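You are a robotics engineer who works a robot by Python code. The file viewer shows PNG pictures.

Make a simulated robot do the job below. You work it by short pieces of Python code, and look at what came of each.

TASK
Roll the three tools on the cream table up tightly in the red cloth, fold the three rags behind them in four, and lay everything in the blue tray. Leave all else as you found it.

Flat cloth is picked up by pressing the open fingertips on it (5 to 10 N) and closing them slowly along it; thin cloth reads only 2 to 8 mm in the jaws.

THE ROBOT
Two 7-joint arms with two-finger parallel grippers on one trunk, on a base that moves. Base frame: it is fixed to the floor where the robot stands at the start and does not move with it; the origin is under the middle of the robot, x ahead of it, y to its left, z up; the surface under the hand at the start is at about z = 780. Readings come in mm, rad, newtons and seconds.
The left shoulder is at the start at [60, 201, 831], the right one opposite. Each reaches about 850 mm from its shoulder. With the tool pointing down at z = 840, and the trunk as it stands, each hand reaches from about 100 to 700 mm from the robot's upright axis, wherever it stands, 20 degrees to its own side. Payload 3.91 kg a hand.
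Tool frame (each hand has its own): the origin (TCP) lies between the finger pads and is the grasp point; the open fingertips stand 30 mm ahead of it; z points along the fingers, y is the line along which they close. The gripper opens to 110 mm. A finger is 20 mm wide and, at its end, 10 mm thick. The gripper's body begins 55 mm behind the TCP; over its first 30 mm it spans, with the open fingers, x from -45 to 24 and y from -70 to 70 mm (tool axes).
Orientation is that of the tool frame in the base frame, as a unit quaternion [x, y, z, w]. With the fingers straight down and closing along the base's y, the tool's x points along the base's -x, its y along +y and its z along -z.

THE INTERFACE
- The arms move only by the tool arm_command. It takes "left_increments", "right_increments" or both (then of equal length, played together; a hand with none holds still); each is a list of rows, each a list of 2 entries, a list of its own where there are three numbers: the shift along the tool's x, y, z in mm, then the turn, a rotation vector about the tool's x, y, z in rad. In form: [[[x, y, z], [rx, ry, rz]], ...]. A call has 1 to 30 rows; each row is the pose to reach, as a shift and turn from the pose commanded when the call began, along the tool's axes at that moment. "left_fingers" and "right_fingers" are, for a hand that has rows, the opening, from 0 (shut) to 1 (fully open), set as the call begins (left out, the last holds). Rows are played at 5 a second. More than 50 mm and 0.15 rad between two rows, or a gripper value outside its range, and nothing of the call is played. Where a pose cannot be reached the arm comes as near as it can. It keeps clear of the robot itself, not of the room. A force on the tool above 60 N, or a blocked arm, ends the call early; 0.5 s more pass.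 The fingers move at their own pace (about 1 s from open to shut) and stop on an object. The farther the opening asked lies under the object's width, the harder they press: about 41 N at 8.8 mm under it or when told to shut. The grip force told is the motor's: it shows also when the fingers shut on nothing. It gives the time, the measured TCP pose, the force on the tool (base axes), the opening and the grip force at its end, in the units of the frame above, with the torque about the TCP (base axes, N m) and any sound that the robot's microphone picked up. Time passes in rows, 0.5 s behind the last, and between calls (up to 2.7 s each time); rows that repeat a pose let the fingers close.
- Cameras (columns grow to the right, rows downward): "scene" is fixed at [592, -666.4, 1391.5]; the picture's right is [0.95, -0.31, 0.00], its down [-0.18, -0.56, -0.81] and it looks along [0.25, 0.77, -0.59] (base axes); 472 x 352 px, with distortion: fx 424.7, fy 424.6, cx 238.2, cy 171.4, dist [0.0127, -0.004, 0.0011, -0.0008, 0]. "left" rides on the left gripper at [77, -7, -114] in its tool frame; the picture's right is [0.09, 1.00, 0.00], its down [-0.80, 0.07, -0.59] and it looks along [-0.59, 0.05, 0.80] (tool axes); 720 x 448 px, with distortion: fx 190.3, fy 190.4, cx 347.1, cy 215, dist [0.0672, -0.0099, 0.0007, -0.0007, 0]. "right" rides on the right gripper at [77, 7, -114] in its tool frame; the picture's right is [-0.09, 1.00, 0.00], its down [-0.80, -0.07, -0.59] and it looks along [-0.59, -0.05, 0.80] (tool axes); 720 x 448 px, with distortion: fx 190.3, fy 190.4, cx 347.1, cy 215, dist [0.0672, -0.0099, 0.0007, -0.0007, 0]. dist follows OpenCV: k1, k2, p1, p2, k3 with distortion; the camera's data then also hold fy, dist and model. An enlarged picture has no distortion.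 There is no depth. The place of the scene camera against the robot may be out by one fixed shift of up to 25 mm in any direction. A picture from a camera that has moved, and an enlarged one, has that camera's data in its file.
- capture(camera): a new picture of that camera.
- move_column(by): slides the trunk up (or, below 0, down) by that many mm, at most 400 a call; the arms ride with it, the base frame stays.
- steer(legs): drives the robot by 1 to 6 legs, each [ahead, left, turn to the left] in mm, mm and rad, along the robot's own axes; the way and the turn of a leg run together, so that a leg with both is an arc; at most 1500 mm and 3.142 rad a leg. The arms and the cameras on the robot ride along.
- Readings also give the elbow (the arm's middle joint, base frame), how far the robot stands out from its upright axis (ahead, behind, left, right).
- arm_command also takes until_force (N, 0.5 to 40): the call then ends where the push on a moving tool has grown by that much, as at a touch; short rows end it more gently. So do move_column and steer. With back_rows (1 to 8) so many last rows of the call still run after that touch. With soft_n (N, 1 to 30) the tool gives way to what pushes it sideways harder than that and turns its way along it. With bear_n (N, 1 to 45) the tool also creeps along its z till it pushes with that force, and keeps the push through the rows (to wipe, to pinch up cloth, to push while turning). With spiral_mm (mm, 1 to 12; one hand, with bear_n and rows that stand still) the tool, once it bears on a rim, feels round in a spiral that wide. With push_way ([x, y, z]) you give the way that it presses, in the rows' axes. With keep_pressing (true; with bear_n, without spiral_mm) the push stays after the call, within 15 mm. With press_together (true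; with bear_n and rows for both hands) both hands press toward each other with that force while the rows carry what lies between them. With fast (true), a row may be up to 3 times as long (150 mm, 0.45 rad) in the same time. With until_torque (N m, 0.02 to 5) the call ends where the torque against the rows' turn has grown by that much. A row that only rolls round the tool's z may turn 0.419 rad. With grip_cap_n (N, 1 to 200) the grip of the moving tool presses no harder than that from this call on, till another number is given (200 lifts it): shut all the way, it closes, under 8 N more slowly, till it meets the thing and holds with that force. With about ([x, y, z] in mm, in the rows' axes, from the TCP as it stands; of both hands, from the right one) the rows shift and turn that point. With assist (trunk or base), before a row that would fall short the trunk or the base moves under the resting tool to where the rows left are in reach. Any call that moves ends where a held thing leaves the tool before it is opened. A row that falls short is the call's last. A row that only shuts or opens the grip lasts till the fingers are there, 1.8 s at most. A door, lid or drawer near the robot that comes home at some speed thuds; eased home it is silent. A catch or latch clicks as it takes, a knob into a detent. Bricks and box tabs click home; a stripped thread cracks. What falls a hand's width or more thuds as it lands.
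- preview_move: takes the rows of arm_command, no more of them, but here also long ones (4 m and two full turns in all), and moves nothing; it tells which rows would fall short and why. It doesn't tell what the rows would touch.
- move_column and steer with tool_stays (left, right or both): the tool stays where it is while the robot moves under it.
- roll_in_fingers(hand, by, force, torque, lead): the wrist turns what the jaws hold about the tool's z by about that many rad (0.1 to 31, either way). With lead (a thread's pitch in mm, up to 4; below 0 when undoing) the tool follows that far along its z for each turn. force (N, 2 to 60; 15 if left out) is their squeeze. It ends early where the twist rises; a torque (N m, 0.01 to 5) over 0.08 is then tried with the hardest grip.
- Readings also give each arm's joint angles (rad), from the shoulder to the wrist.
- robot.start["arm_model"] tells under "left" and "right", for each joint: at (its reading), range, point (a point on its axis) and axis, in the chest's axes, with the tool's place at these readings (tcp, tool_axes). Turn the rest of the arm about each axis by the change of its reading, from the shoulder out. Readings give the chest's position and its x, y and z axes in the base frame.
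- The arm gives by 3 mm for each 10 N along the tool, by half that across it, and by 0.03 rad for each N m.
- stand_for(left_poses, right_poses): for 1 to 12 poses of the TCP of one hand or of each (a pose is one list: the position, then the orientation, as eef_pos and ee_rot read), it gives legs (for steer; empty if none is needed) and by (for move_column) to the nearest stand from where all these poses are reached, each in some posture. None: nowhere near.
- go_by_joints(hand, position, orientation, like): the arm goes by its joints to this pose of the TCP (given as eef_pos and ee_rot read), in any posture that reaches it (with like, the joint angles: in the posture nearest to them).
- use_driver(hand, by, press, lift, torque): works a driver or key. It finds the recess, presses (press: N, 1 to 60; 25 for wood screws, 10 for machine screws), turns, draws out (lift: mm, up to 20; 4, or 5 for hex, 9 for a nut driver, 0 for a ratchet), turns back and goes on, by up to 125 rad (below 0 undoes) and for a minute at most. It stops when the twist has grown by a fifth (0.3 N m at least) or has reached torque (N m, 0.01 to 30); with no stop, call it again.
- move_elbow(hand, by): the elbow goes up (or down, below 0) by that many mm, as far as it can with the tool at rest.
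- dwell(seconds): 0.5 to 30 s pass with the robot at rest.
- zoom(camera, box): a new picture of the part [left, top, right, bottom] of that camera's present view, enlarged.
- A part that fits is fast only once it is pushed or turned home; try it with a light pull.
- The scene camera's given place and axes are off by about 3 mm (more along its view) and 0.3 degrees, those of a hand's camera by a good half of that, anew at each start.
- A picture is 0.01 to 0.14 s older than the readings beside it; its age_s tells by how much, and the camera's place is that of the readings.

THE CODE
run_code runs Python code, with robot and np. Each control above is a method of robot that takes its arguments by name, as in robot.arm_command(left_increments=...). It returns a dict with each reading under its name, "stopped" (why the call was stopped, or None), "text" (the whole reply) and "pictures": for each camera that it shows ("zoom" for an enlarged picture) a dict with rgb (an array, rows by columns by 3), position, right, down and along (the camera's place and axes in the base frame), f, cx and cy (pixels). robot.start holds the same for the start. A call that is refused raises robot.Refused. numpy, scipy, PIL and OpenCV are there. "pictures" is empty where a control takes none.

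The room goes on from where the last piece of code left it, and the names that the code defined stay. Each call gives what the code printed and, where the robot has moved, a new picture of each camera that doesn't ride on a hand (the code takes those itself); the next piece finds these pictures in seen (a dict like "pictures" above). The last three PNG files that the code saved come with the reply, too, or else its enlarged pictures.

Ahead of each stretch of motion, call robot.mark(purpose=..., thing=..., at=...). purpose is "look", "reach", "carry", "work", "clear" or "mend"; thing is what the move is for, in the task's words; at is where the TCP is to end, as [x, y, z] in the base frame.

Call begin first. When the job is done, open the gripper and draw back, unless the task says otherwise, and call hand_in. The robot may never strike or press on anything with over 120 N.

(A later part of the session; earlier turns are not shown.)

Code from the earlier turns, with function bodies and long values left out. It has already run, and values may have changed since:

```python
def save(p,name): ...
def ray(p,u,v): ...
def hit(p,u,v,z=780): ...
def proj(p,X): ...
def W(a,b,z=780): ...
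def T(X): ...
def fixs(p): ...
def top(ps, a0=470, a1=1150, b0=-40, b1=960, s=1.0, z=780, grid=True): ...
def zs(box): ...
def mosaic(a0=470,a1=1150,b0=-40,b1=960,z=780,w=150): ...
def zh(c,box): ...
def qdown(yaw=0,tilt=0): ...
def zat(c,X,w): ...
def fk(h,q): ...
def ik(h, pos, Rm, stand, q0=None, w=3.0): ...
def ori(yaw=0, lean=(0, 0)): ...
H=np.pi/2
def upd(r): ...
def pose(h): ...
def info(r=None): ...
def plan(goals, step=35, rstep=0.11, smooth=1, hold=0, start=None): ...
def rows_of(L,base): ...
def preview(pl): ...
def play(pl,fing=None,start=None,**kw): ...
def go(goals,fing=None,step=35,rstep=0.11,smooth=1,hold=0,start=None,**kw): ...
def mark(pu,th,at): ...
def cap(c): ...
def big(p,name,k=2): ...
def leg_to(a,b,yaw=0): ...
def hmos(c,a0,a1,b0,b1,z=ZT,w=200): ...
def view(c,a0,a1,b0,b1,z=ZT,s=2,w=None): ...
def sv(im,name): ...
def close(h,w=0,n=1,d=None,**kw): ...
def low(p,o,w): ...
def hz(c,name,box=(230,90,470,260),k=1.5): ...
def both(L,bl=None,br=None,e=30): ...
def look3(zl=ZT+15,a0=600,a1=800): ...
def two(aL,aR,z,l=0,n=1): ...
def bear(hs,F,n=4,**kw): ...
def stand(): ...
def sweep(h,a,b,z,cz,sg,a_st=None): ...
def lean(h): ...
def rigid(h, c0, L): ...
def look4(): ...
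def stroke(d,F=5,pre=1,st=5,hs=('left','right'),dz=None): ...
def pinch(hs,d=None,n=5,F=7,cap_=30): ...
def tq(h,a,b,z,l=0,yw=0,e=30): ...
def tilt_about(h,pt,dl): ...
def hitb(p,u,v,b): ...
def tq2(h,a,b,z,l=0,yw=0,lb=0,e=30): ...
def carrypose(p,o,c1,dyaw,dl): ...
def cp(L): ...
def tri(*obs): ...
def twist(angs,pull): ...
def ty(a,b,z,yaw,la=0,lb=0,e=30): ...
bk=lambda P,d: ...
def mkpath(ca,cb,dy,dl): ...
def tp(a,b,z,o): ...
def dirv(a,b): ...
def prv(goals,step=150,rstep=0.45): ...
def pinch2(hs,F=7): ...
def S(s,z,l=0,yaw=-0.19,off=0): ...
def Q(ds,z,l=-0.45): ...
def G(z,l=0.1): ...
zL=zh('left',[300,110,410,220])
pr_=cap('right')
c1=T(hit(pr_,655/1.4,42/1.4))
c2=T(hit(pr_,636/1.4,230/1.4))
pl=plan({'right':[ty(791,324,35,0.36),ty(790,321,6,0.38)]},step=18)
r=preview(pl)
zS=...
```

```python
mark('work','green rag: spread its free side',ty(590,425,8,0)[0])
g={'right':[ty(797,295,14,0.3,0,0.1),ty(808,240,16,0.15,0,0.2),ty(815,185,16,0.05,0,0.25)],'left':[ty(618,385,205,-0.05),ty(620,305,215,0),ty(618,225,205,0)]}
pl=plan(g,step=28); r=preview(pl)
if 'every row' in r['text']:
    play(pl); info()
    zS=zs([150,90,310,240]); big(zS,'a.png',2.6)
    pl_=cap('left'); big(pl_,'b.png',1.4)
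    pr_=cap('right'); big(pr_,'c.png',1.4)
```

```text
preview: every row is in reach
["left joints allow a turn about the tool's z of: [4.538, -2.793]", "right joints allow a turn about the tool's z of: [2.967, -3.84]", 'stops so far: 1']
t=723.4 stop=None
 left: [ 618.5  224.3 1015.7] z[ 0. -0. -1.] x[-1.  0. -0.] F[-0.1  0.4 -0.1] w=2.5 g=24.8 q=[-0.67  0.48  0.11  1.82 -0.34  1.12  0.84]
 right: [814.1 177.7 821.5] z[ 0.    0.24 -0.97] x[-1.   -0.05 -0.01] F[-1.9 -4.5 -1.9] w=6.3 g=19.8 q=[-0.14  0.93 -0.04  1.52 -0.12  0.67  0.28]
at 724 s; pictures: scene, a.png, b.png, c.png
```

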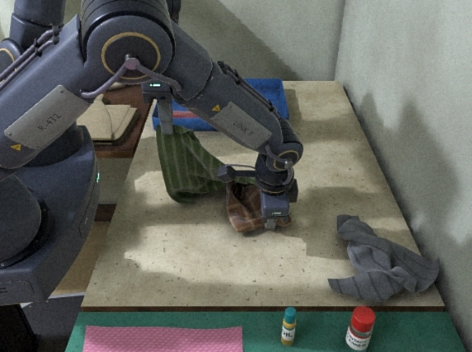

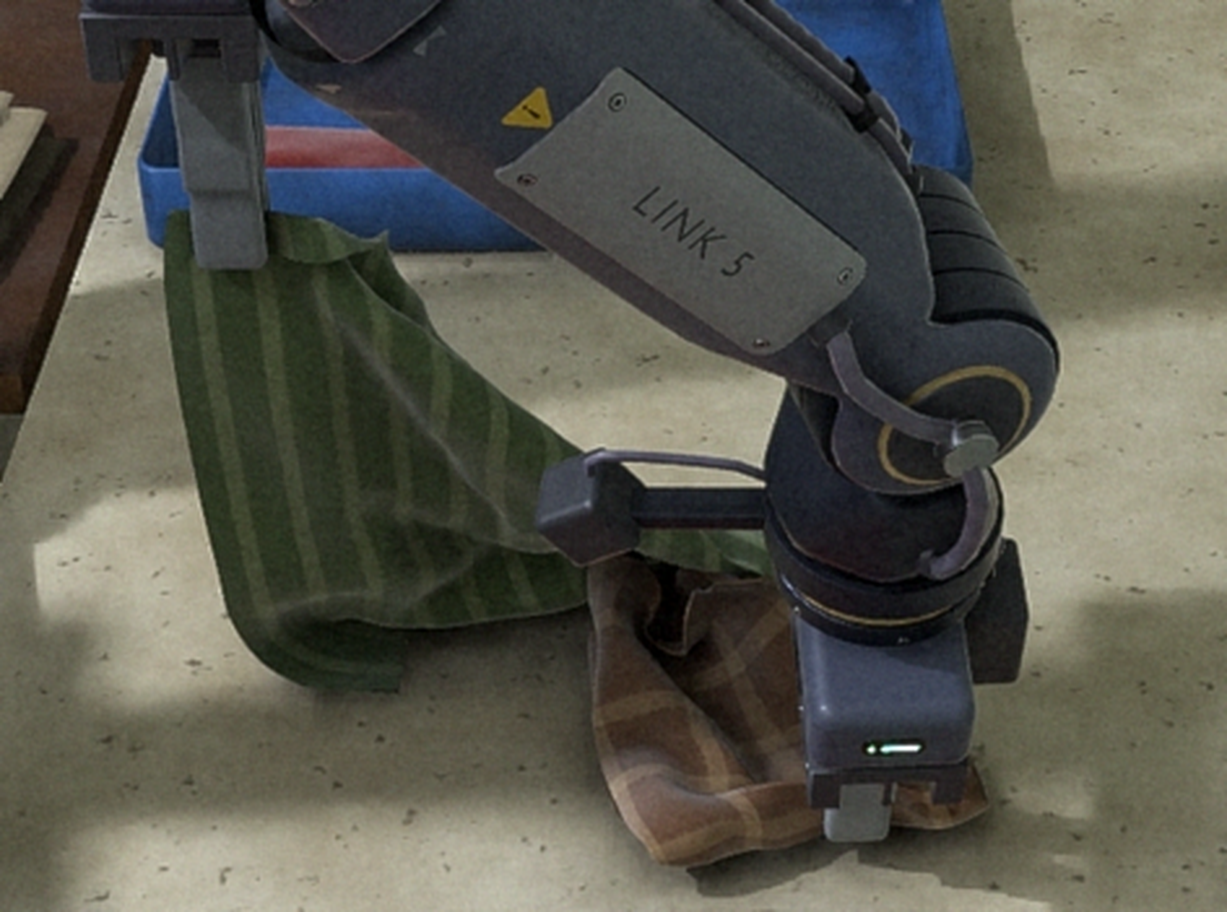

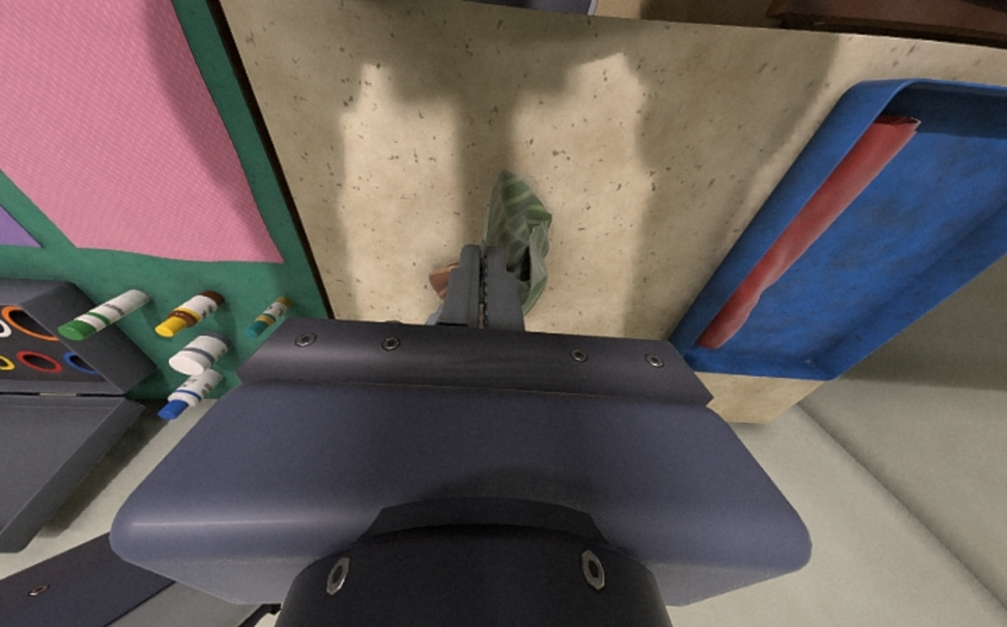

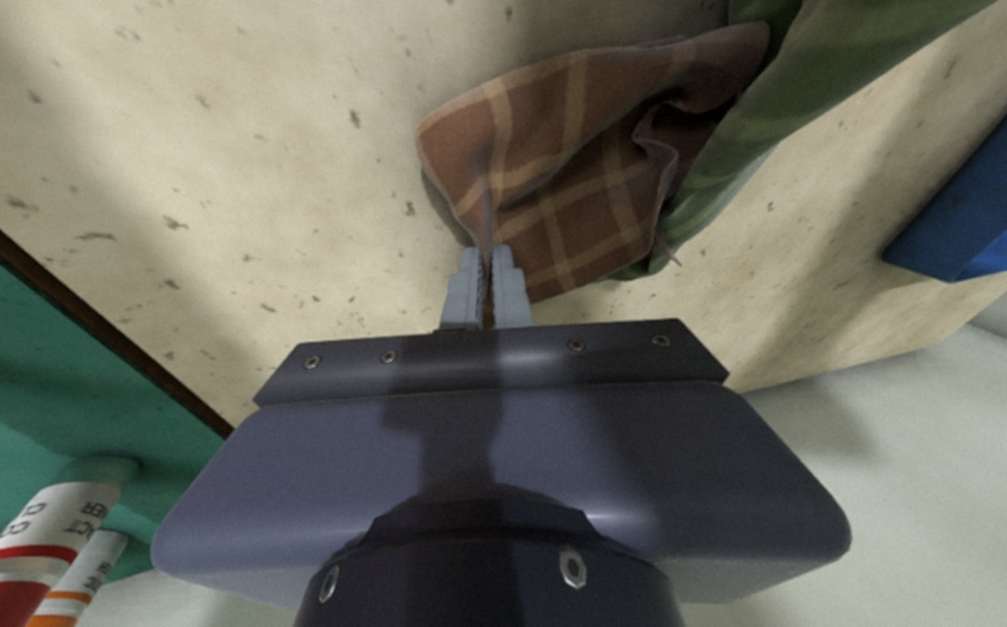

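```python
g={'left':[ty(650,215,245,0),ty(668,200,268,0),ty(668,200,268,0)]}
pl=plan(g,step=20,hold=2); r=preview(pl)
if 'every row' in r['text']:
    play(pl); info()
    zS=zs([150,90,310,240]); big(zS,'a.png',2.6)
    pl_=cap('left'); big(pl_,'b.png',1.4)
    pr_=cap('right'); big(pr_,'c.png',1.4)
```

```text
preview: every row is in reach
["left joints allow a turn about the tool's z of: [4.363, -3.316]", 'stops so far: 1']
t=725.7 stop=None
 left: [ 668.2  199.9 1077.9] z[-0.    0.01 -1.  ] x[-1.  0.  0.] F[-0.3  0.1 -0.7] w=2.5 g=24.1 q=[-0.69  0.57  0.12  1.48 -0.31  1.37  0.78]
 right: [814.3 177.8 821.6] z[ 0.    0.24 -0.97] x[-1.   -0.05 -0.01] F[-1.8 -4.4 -1.9] w=6.3 g=19.7 q=[-0.14  0.93 -0.04  1.52 -0.12  0.67  0.28]
at 727 s; pictures: scene, a.png, b.png, c.png
```

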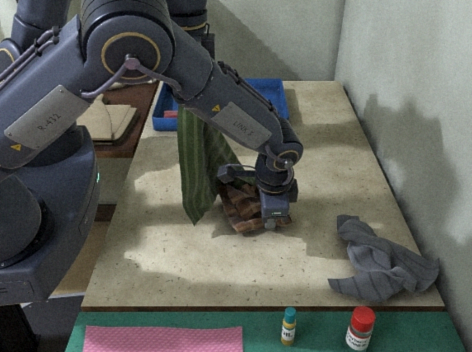

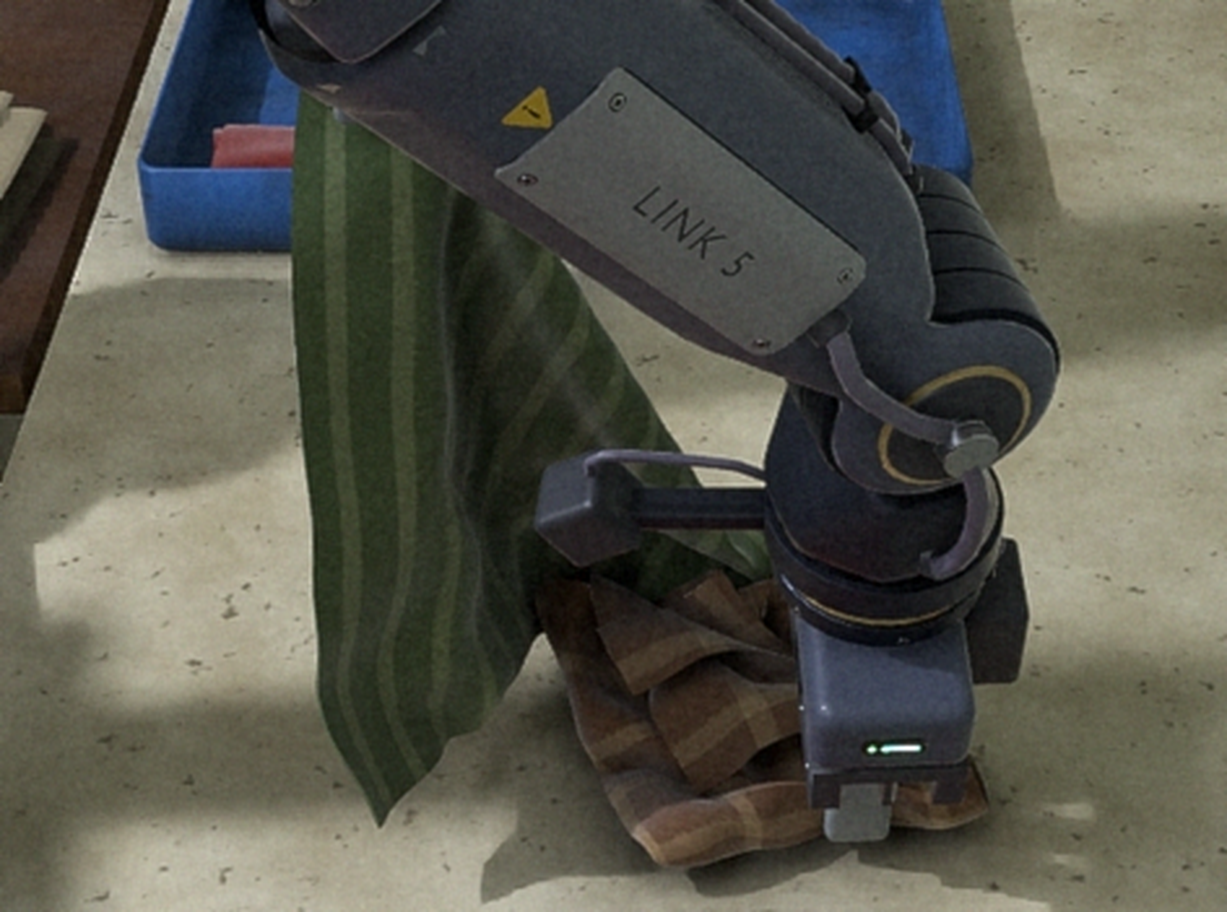

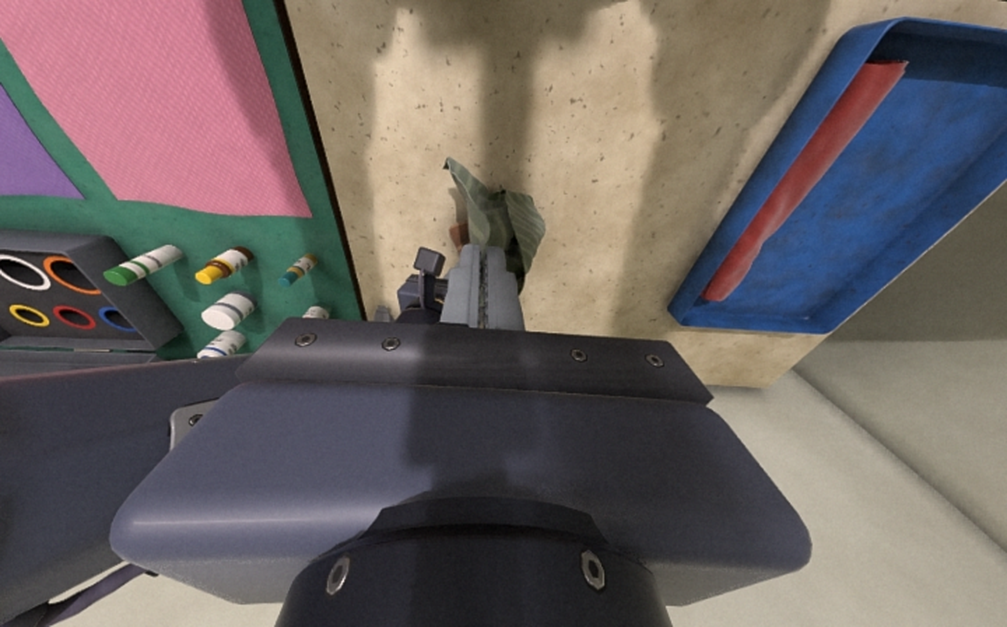

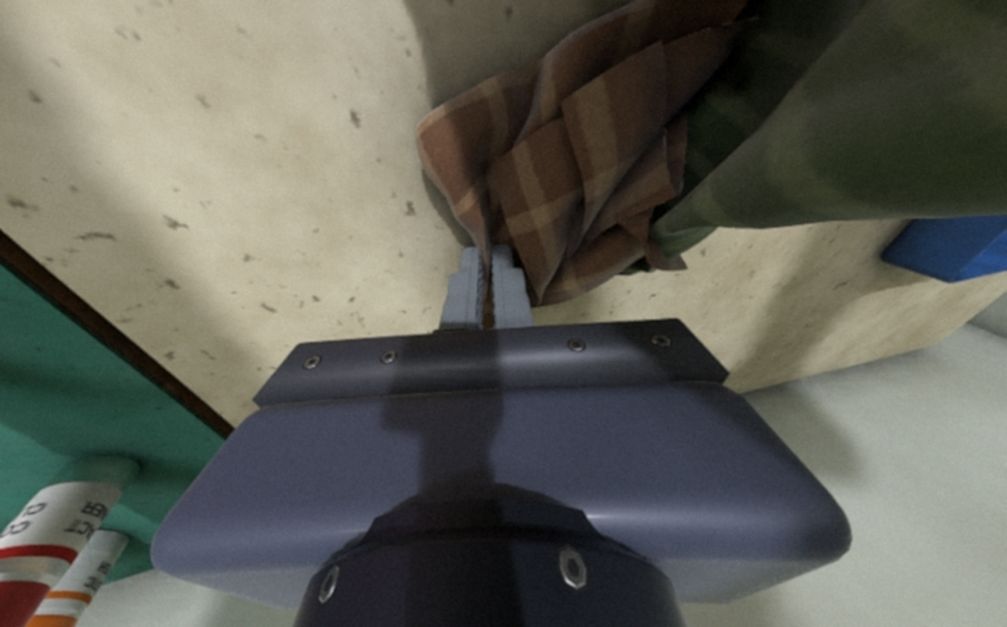

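```python
g={'left':[ty(645,215,232,0),ty(618,275,168,0,0,-0.1),ty(597,345,88,0,0,-0.2),ty(585,410,10,0,0,-0.3)]}
pl=plan(g,step=24); r=preview(pl)
if 'every row' in r['text']:
    play(pl); info()
    im=view('scene',500,940,80,520,s=2.2,w=70); sv(im,'a.png')
    pl_=cap('left'); big(pl_,'b.png',1.4)
    pr_=cap('right'); big(pr_,'c.png',1.4)
```

```text
preview: every row is in reach
["left joints allow a turn about the tool's z of: [3.84, -4.363]", 'stops so far: 1']
t=730.5 stop=None
 left: [584.6 418.2 817.9] z[ 0.   -0.29 -0.96] x[-1. -0. -0.] F[ 0.2 -0.2 -0.4] w=2.5 g=25.3 q=[ 0.2   0.57  0.06  2.24 -0.26  0.36 -0.02]
 right: [814.1 178.4 821.9] z[ 0.    0.24 -0.97] x[-1.   -0.05 -0.01] F[-1.9 -4.4 -1.9] w=6.3 g=19.2 q=[-0.14  0.93 -0.04  1.52 -0.12  0.67  0.28]
at 731 s; pictures: scene, a.png, b.png, c.png
```

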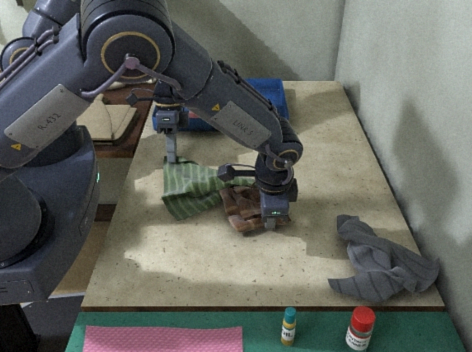

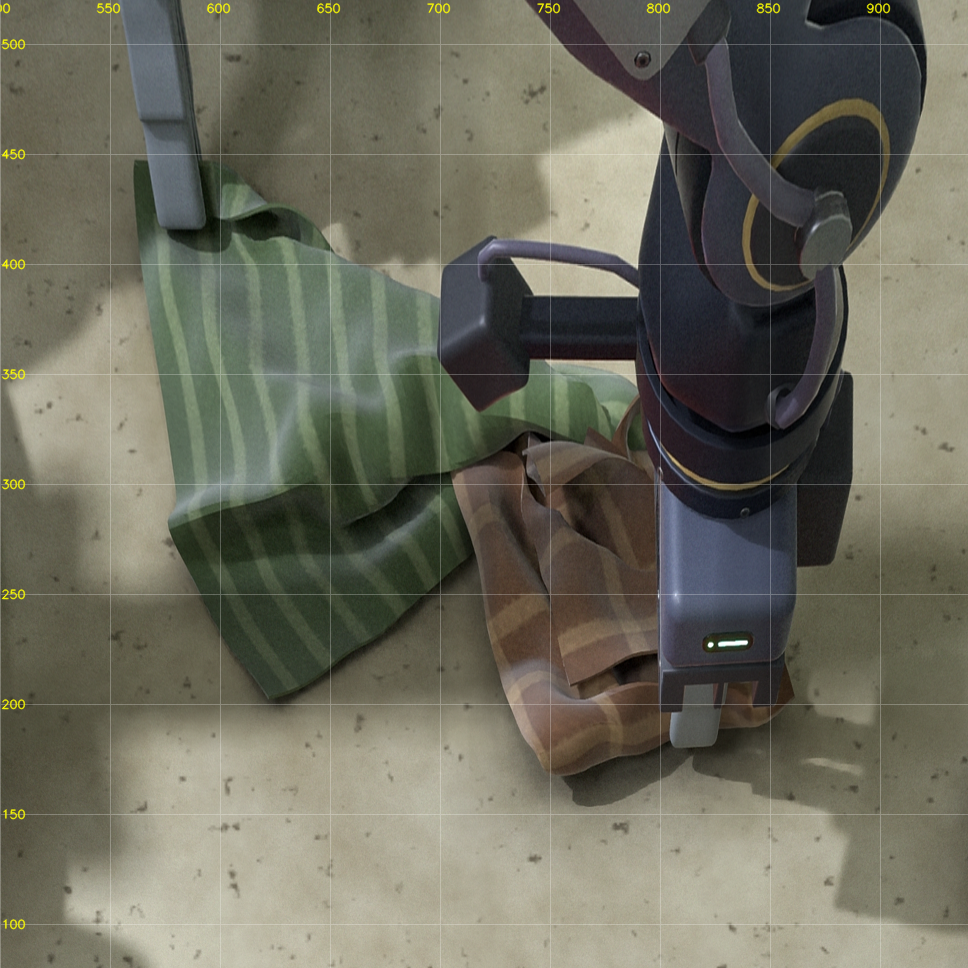

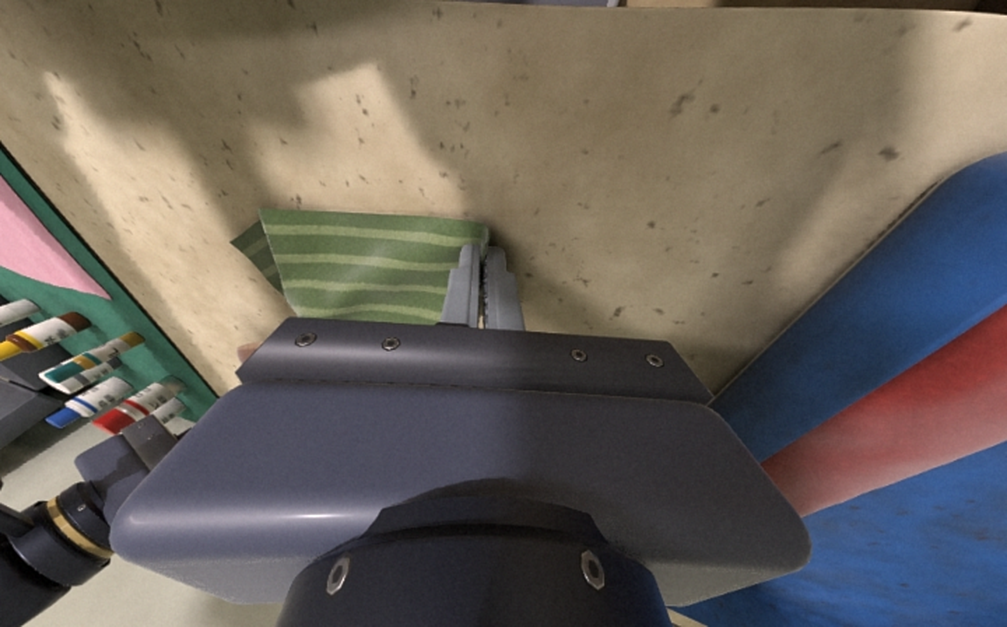

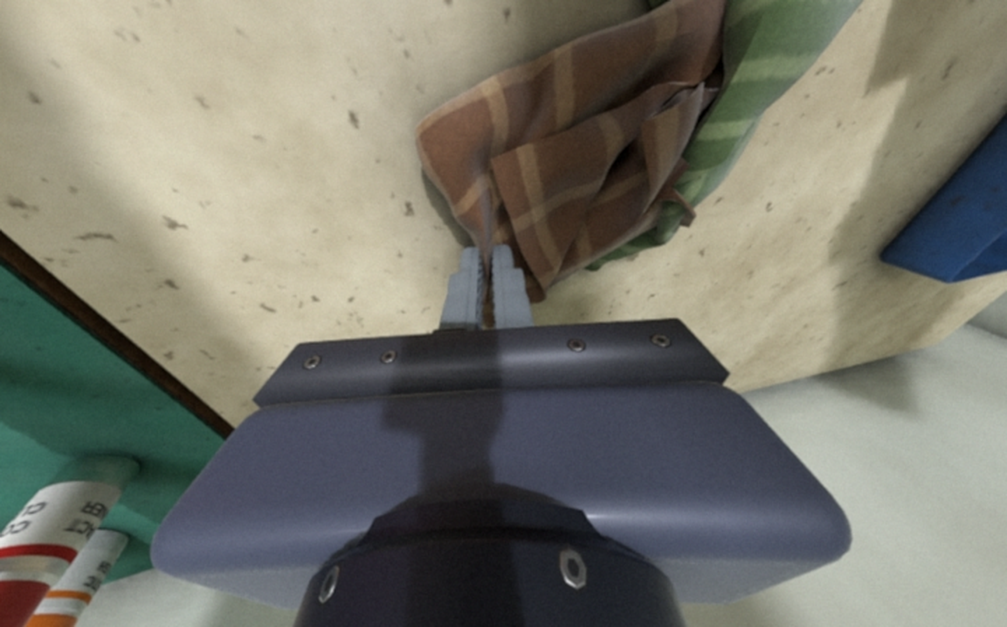

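```python
mark('reach','middle of the green rag\'s side hem',ty(590,306,4,-1.47)[0])
L0=pose('left')
go({'left':[bk(L0,2),bk(L0,8),bk(L0,42)]},fing={'left':28},step=14,smooth=0)
pl=plan({'left':[ty(588,375,70,-0.7,0,-0.12),ty(590,308,45,-1.47)]},step=30,rstep=0.14); r=preview(pl)
if 'every row' in r['text']:
    play(pl,fing={'left':46}); info()
    im=view('left',520,760,230,470,s=4); sv(im,'b.png')
    im=view('scene',500,940,80,520,s=2.2,w=70); sv(im,'a.png')
```

```text
["left joints allow a turn about the tool's z of: [3.84, -4.363]", 'stops so far: 1']
preview: every row is in reach
["left joints allow a turn about the tool's z of: [2.967, -5.236]", 'stops so far: 1']
t=735.5 stop=None
 left: [590.5 307.2 855.1] z[-0. -0. -1.] x[-0.1   0.99 -0.  ] F[ 0.1  0.3 -0.1] w=45.6 g=0.0 q=[-0.24  0.66  0.26  2.19 -0.84  0.65 -0.37]
 right: [814.  178.1 821.9] z[ 0.    0.24 -0.97] x[-1.   -0.05 -0.01] F[-2.1 -4.2 -2.3] w=6.3 g=19.9 q=[-0.14  0.93 -0.04  1.52 -0.12  0.67  0.28]
at 736 s; pictures: scene, b.png, a.png
```

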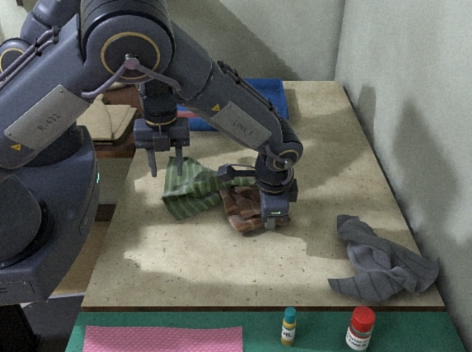

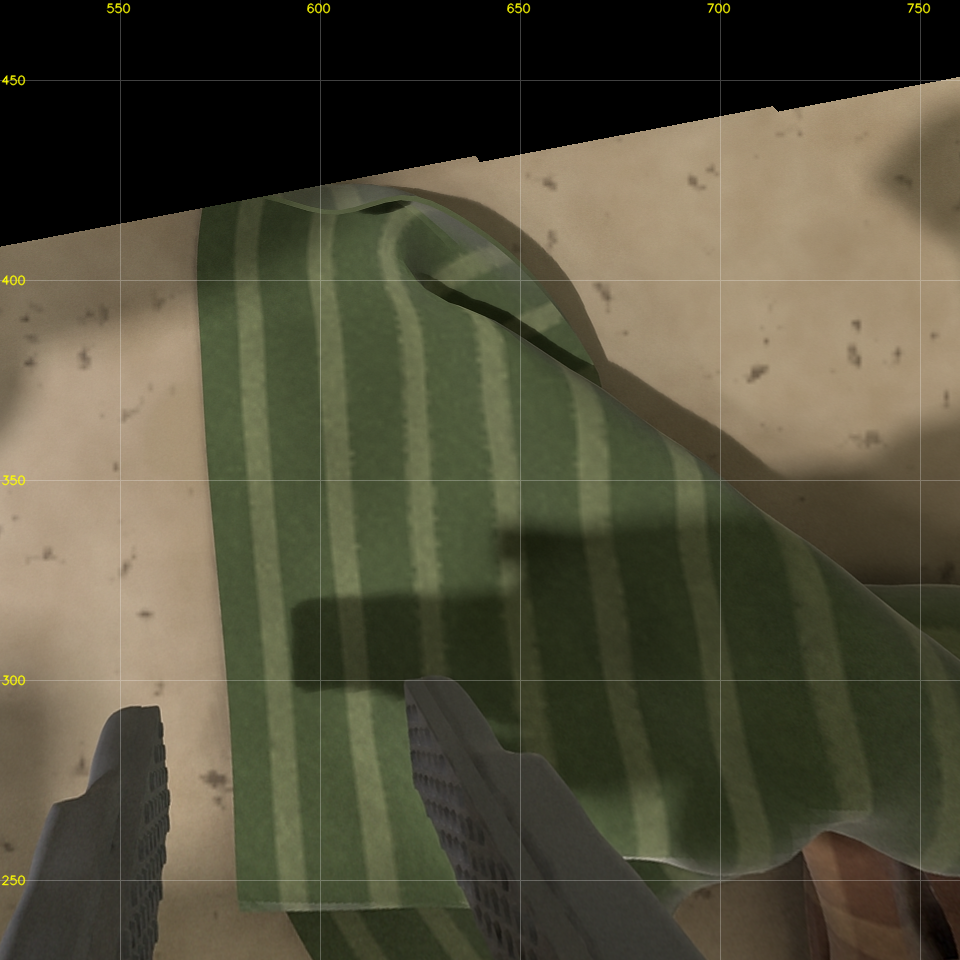

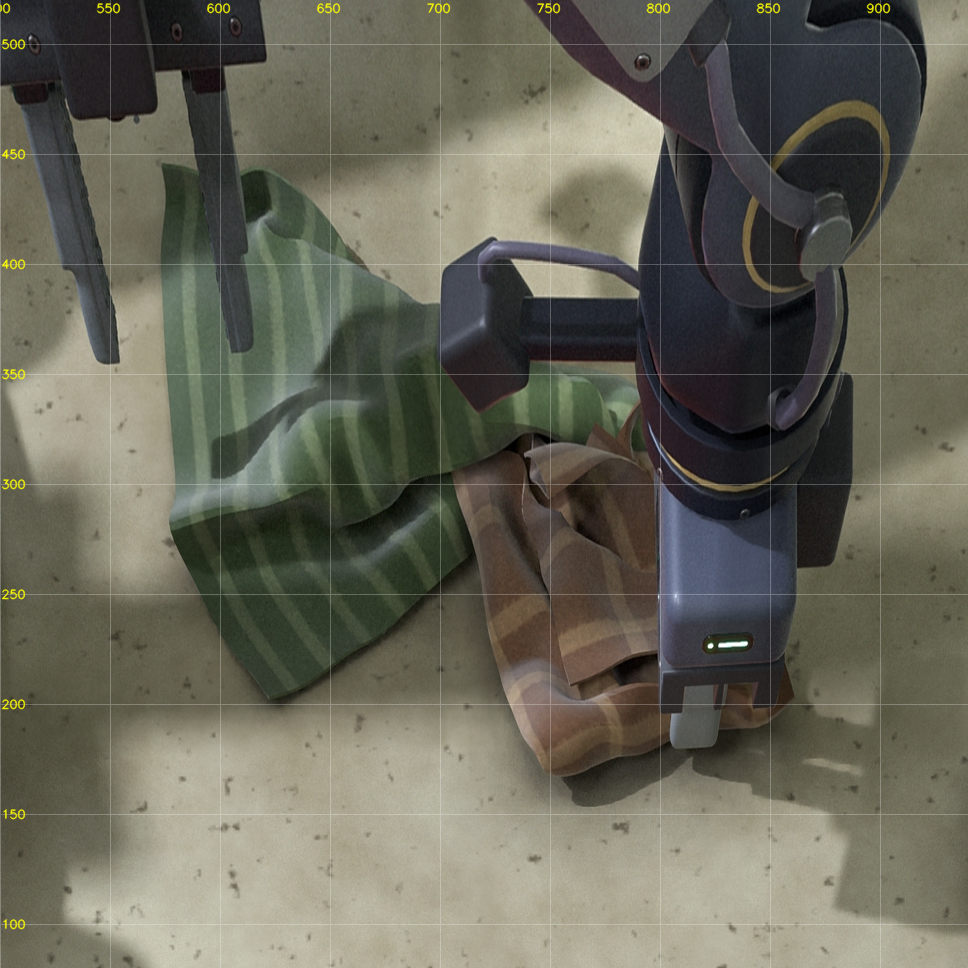

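```python
pl=plan({'left':[ty(593,301,4,-1.49)]},step=20); r=preview(pl)
if 'every row' in r['text']:
    play(pl); pinch2(['left']); info()
    im=view('scene',500,940,80,520,s=2.2,w=70); sv(im,'a.png')
    z=zh('left',[250,100,450,250]); big(z,'b.png',1.2)
```

```text
preview: every row is in reach
["left joints allow a turn about the tool's z of: [2.967, -5.236]", 'stops so far: 1']
t=742.1 stop=None
 left: [594.3 301.  811.3] z[ 0.  0. -1.] x[-0.08  1.    0.  ] F[-0.1  0.9  7.2] w=2.5 g=25.2 q=[-0.3   0.8   0.15  2.17 -0.97  0.53 -0.26]
 right: [814.  178.1 822. ] z[ 0.    0.24 -0.97] x[-1.   -0.05 -0.01] F[-2.  -4.2 -2. ] w=6.3 g=19.6 q=[-0.14  0.93 -0.04  1.52 -0.12  0.67  0.28]
at 742 s; pictures: scene, a.png, b.png
```

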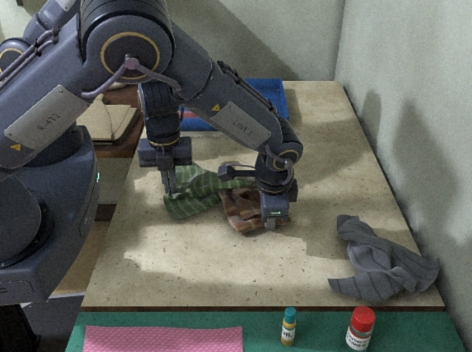

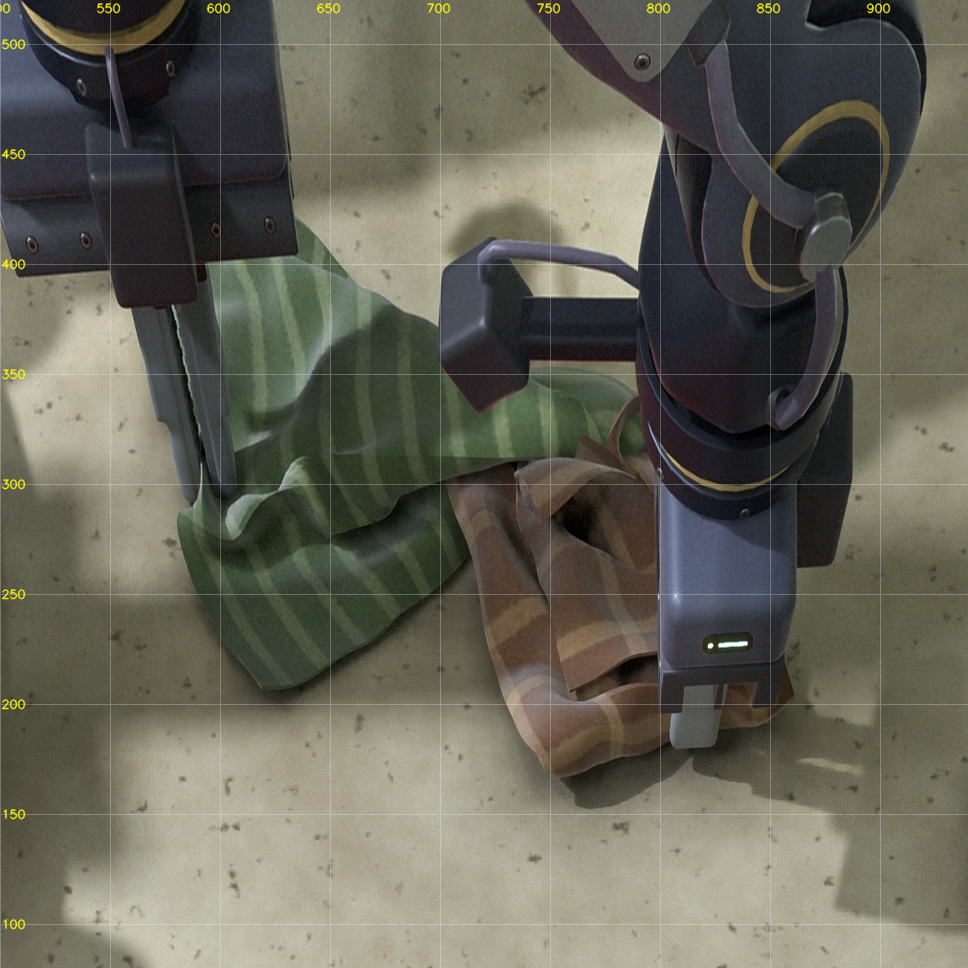

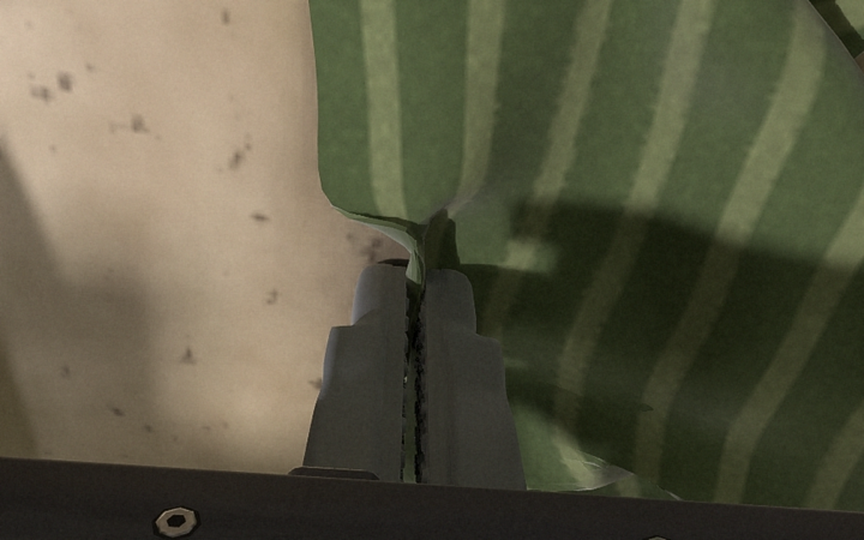

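```python
mark('work','green rag: first fold',ty(590,390,185,-H)[0])
g={'left':[ty(594,315,50,-1.5),ty(592,355,125,-H),ty(590,390,190,-H)],
   'right':[ty(818,215,75,0.05,0,0.2),ty(824,300,190,0.0,0,0.1),ty(828,378,272,0.0,0,0.05)]}
pl=plan(g,step=28,hold=1); r=preview(pl)
if 'every row' in r['text']:
    play(pl); info()
    zS=zs([145,40,315,190]); big(zS,'a.png',2.6)
    pl_=cap('left'); big(pl_,'b.png',1.4)
    pr_=cap('right'); big(pr_,'c.png',1.4)
```

```text
preview: every row is in reach
["left joints allow a turn about the tool's z of: [2.094, -4.014]", "right joints allow a turn about the tool's z of: [2.269, -3.665]", 'stops so far: 1']
t=746.7 stop=None
 left: [588.9 390.1 997.6] z[ 0. -0. -1.] x[ 0.  1. -0.] F[ 0.2  0.3 -0.3] w=2.5 g=24.6 q=[ 0.03  0.17  0.44  2.1  -0.45  1.07 -1.04]
 right: [ 827.5  376.3 1082.5] z[-0.    0.06 -1.  ] x[-1. -0.  0.] F[-2.1 -4.2 -3. ] w=6.3 g=19.4 q=[-0.64  1.18 -0.11  0.39 -0.15  1.74  0.7 ]
at 747 s; pictures: scene, a.png, b.png, c.png
```

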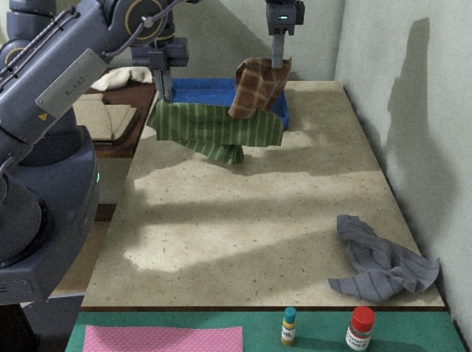

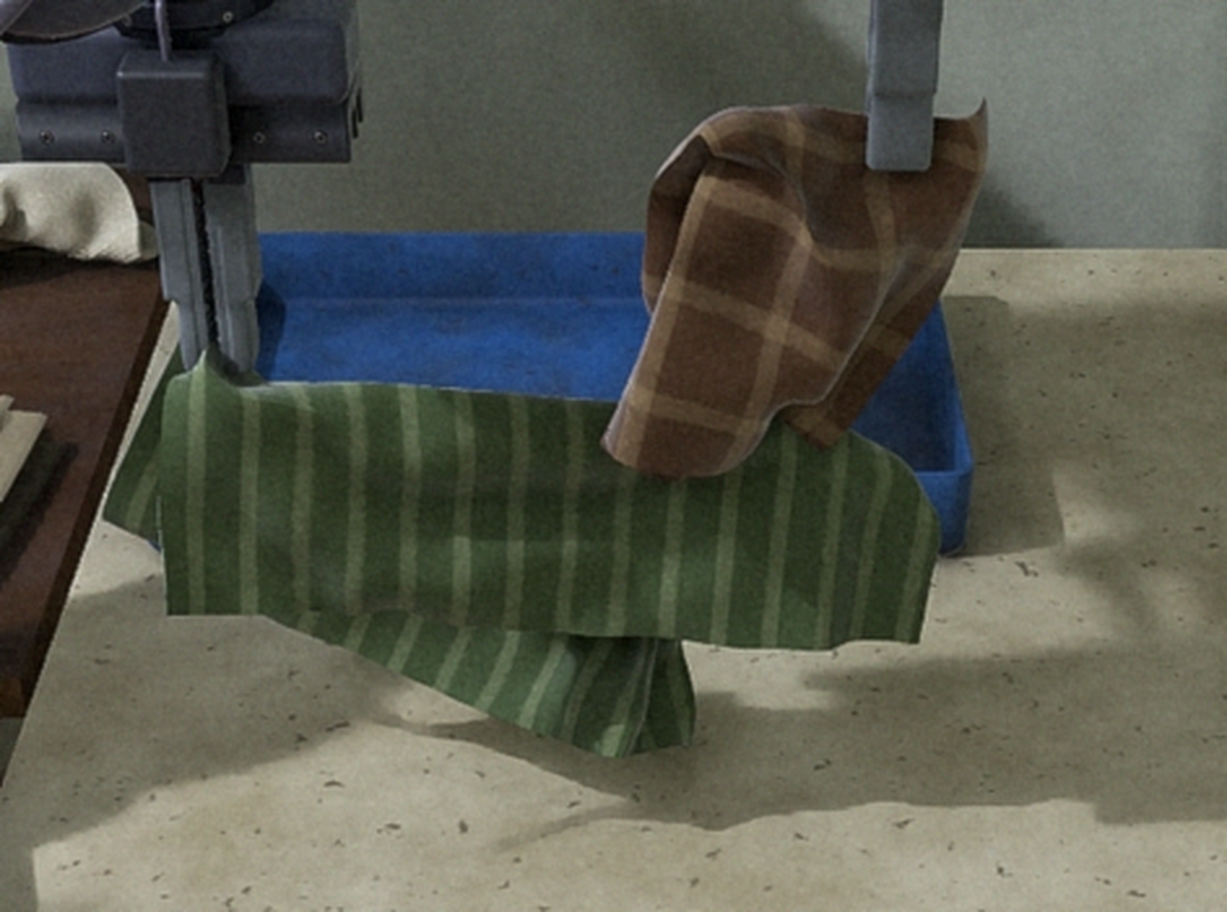

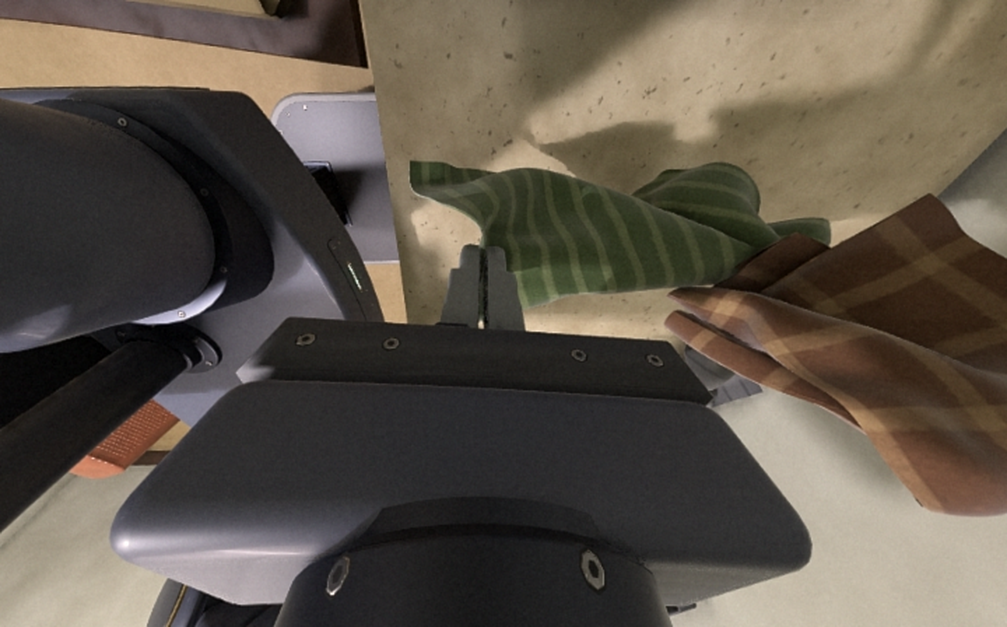

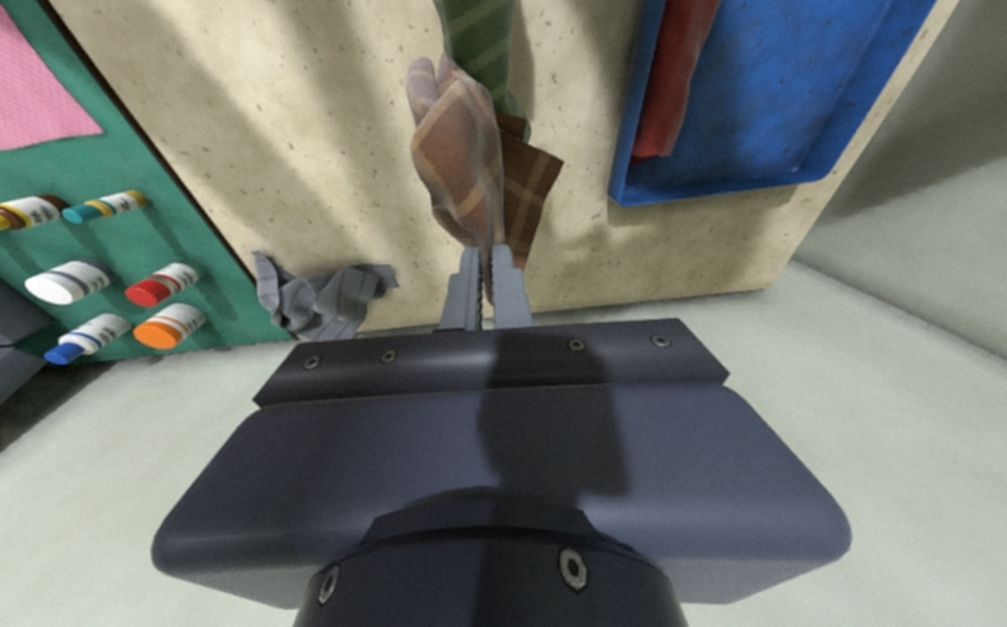

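```python
k=2.6
for nm,uv,b in [('G2',(167,613),382),('G1',(920,642),375),('midbot',(560,633),380),('top250',(260,383),388),('top560',(560,400),385),('knot',(825,445),378),('tip',(938,515),378),('low',(615,755),400),('low2',(695,742),400)]:
    t=hitb(zS,uv[0]/k,uv[1]/k,b); print(nm,np.round(t-[0,0,780]))
print('G3',tri((zS,105/k,517/k),(pl_,411/1.4,162/1.4)))
zL=zh('left',[280,95,620,240]); big(zL,'b.png',1.7)
zS2=zs([205,110,295,177]); big(zS2,'a.png',2.4)
```

```text
G2 [560. 382.  87.]
G1 [848. 375.  78.]
midbot [710. 380.  79.]
top250 [604. 388. 181.]
top560 [712. 385. 176.]
knot [809. 378. 161.]
tip [852. 378. 132.]
low [730. 400.   8.]
low2 [763. 400.  15.]
G3 (array([530.5, 424. , 105.3]), array([0.9, 0.9]))
at 747 s; pictures: b.png, a.png
```

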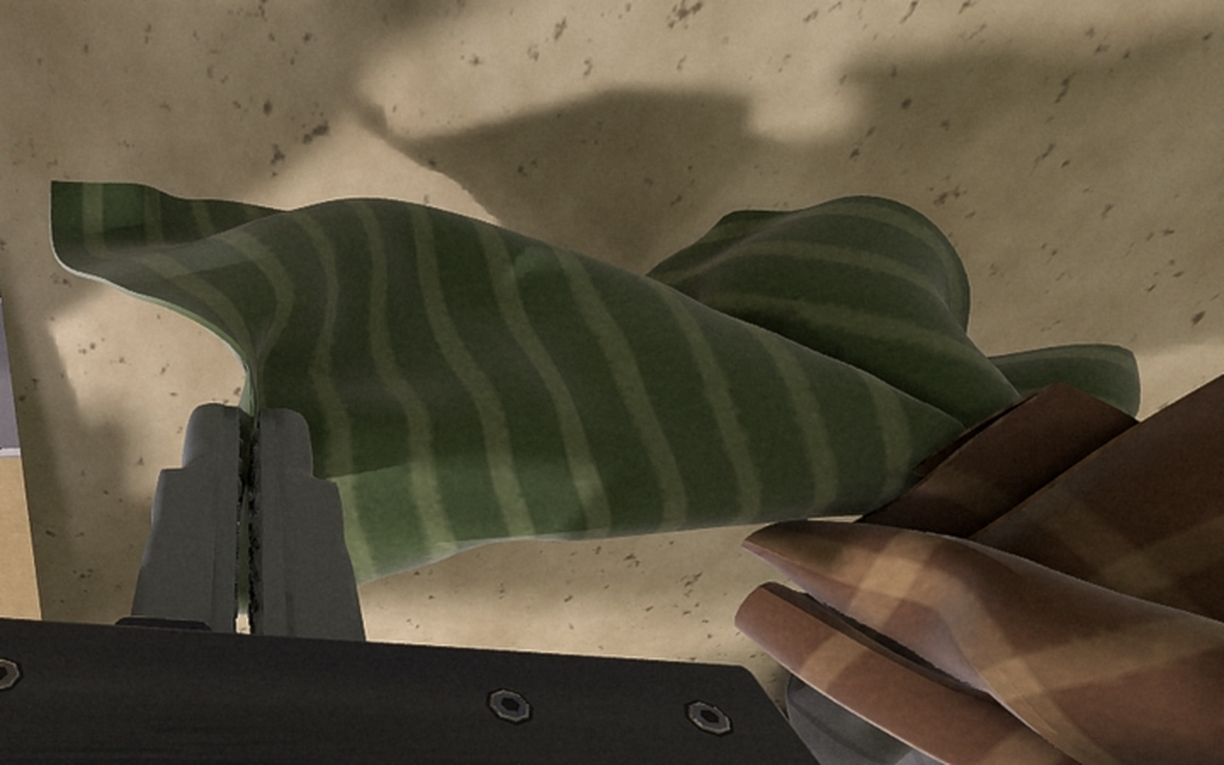

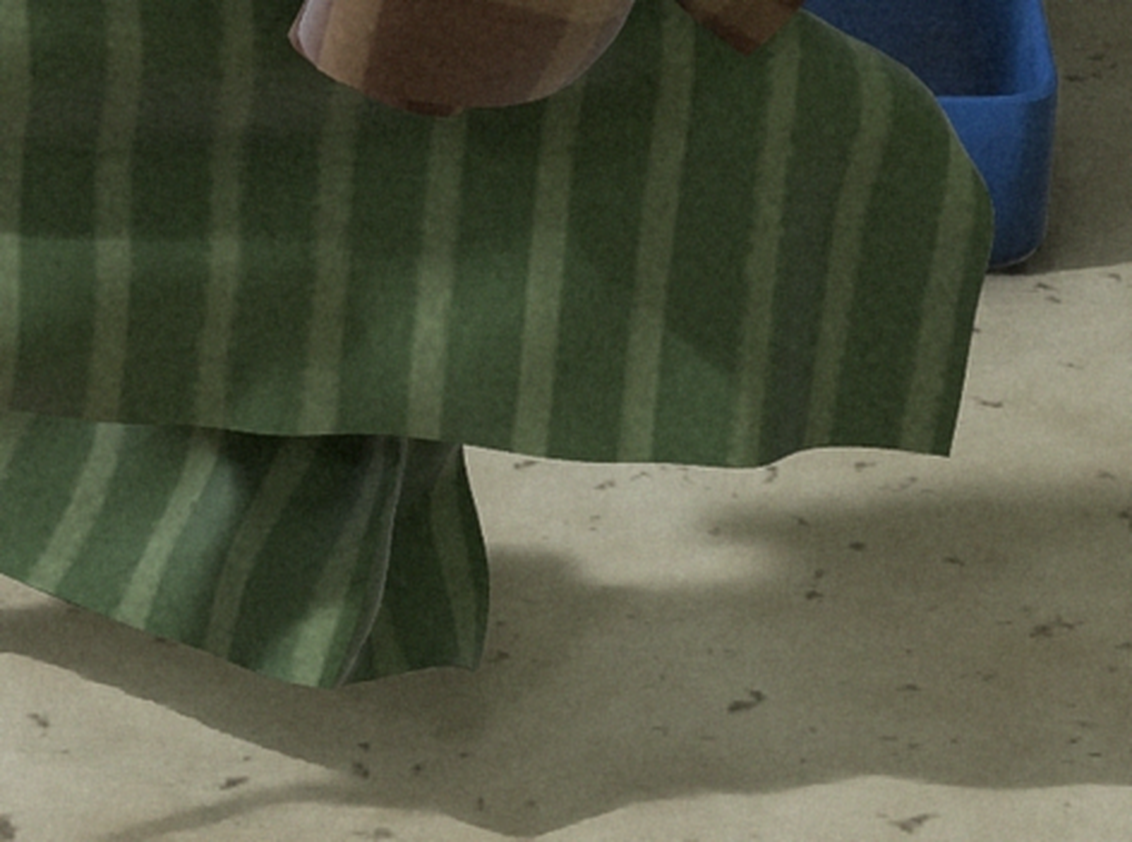

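```python
g={'left':[ty(590,375,135,-H),ty(590,335,70,-H,0,0.1),ty(590,285,25,-H,0,0.15),ty(590,245,10,-H,0,0.15)],
   'right':[ty(828,350,218,0,0,0.1),ty(830,272,135,0,0,0.2),ty(832,195,62,0,0,0.3),ty(832,140,18,0,0,0.35)]}
mark('work','green rag: first fold',g['left'][-1][0])
pl=plan(g,step=26); r=preview(pl)
if 'every row' in r['text']:
    play(pl); info()
    im=view('scene',500,940,80,520,s=2.2,w=70); sv(im,'a.png')
    pl_=cap('left'); big(pl_,'b.png',1.4)
    pr_=cap('right'); big(pr_,'c.png',1.4)
```

```text
preview: every row is in reach
["left joints allow a turn about the tool's z of: [2.967, -4.887]", "right joints allow a turn about the tool's z of: [3.491, -3.84]", 'stops so far: 1']
t=751.8 stop=None
 left: [590.7 241.3 819.2] z[-0.    0.15 -0.99] x[-0.    0.99  0.15] F[0.1 0.1 0.1] w=2.5 g=24.7 q=[-0.47  0.92  0.25  2.03 -0.93  0.78 -0.17]
 right: [832.2 127.9 827.6] z[-0.    0.34 -0.94] x[-1. -0.  0.] F[-2.3 -4.4 -2.1] w=6.1 g=19.1 q=[ 0.04  0.89  0.02  1.5  -0.03  0.71  0.11]
at 752 s; pictures: scene, a.png, b.png, c.png
```

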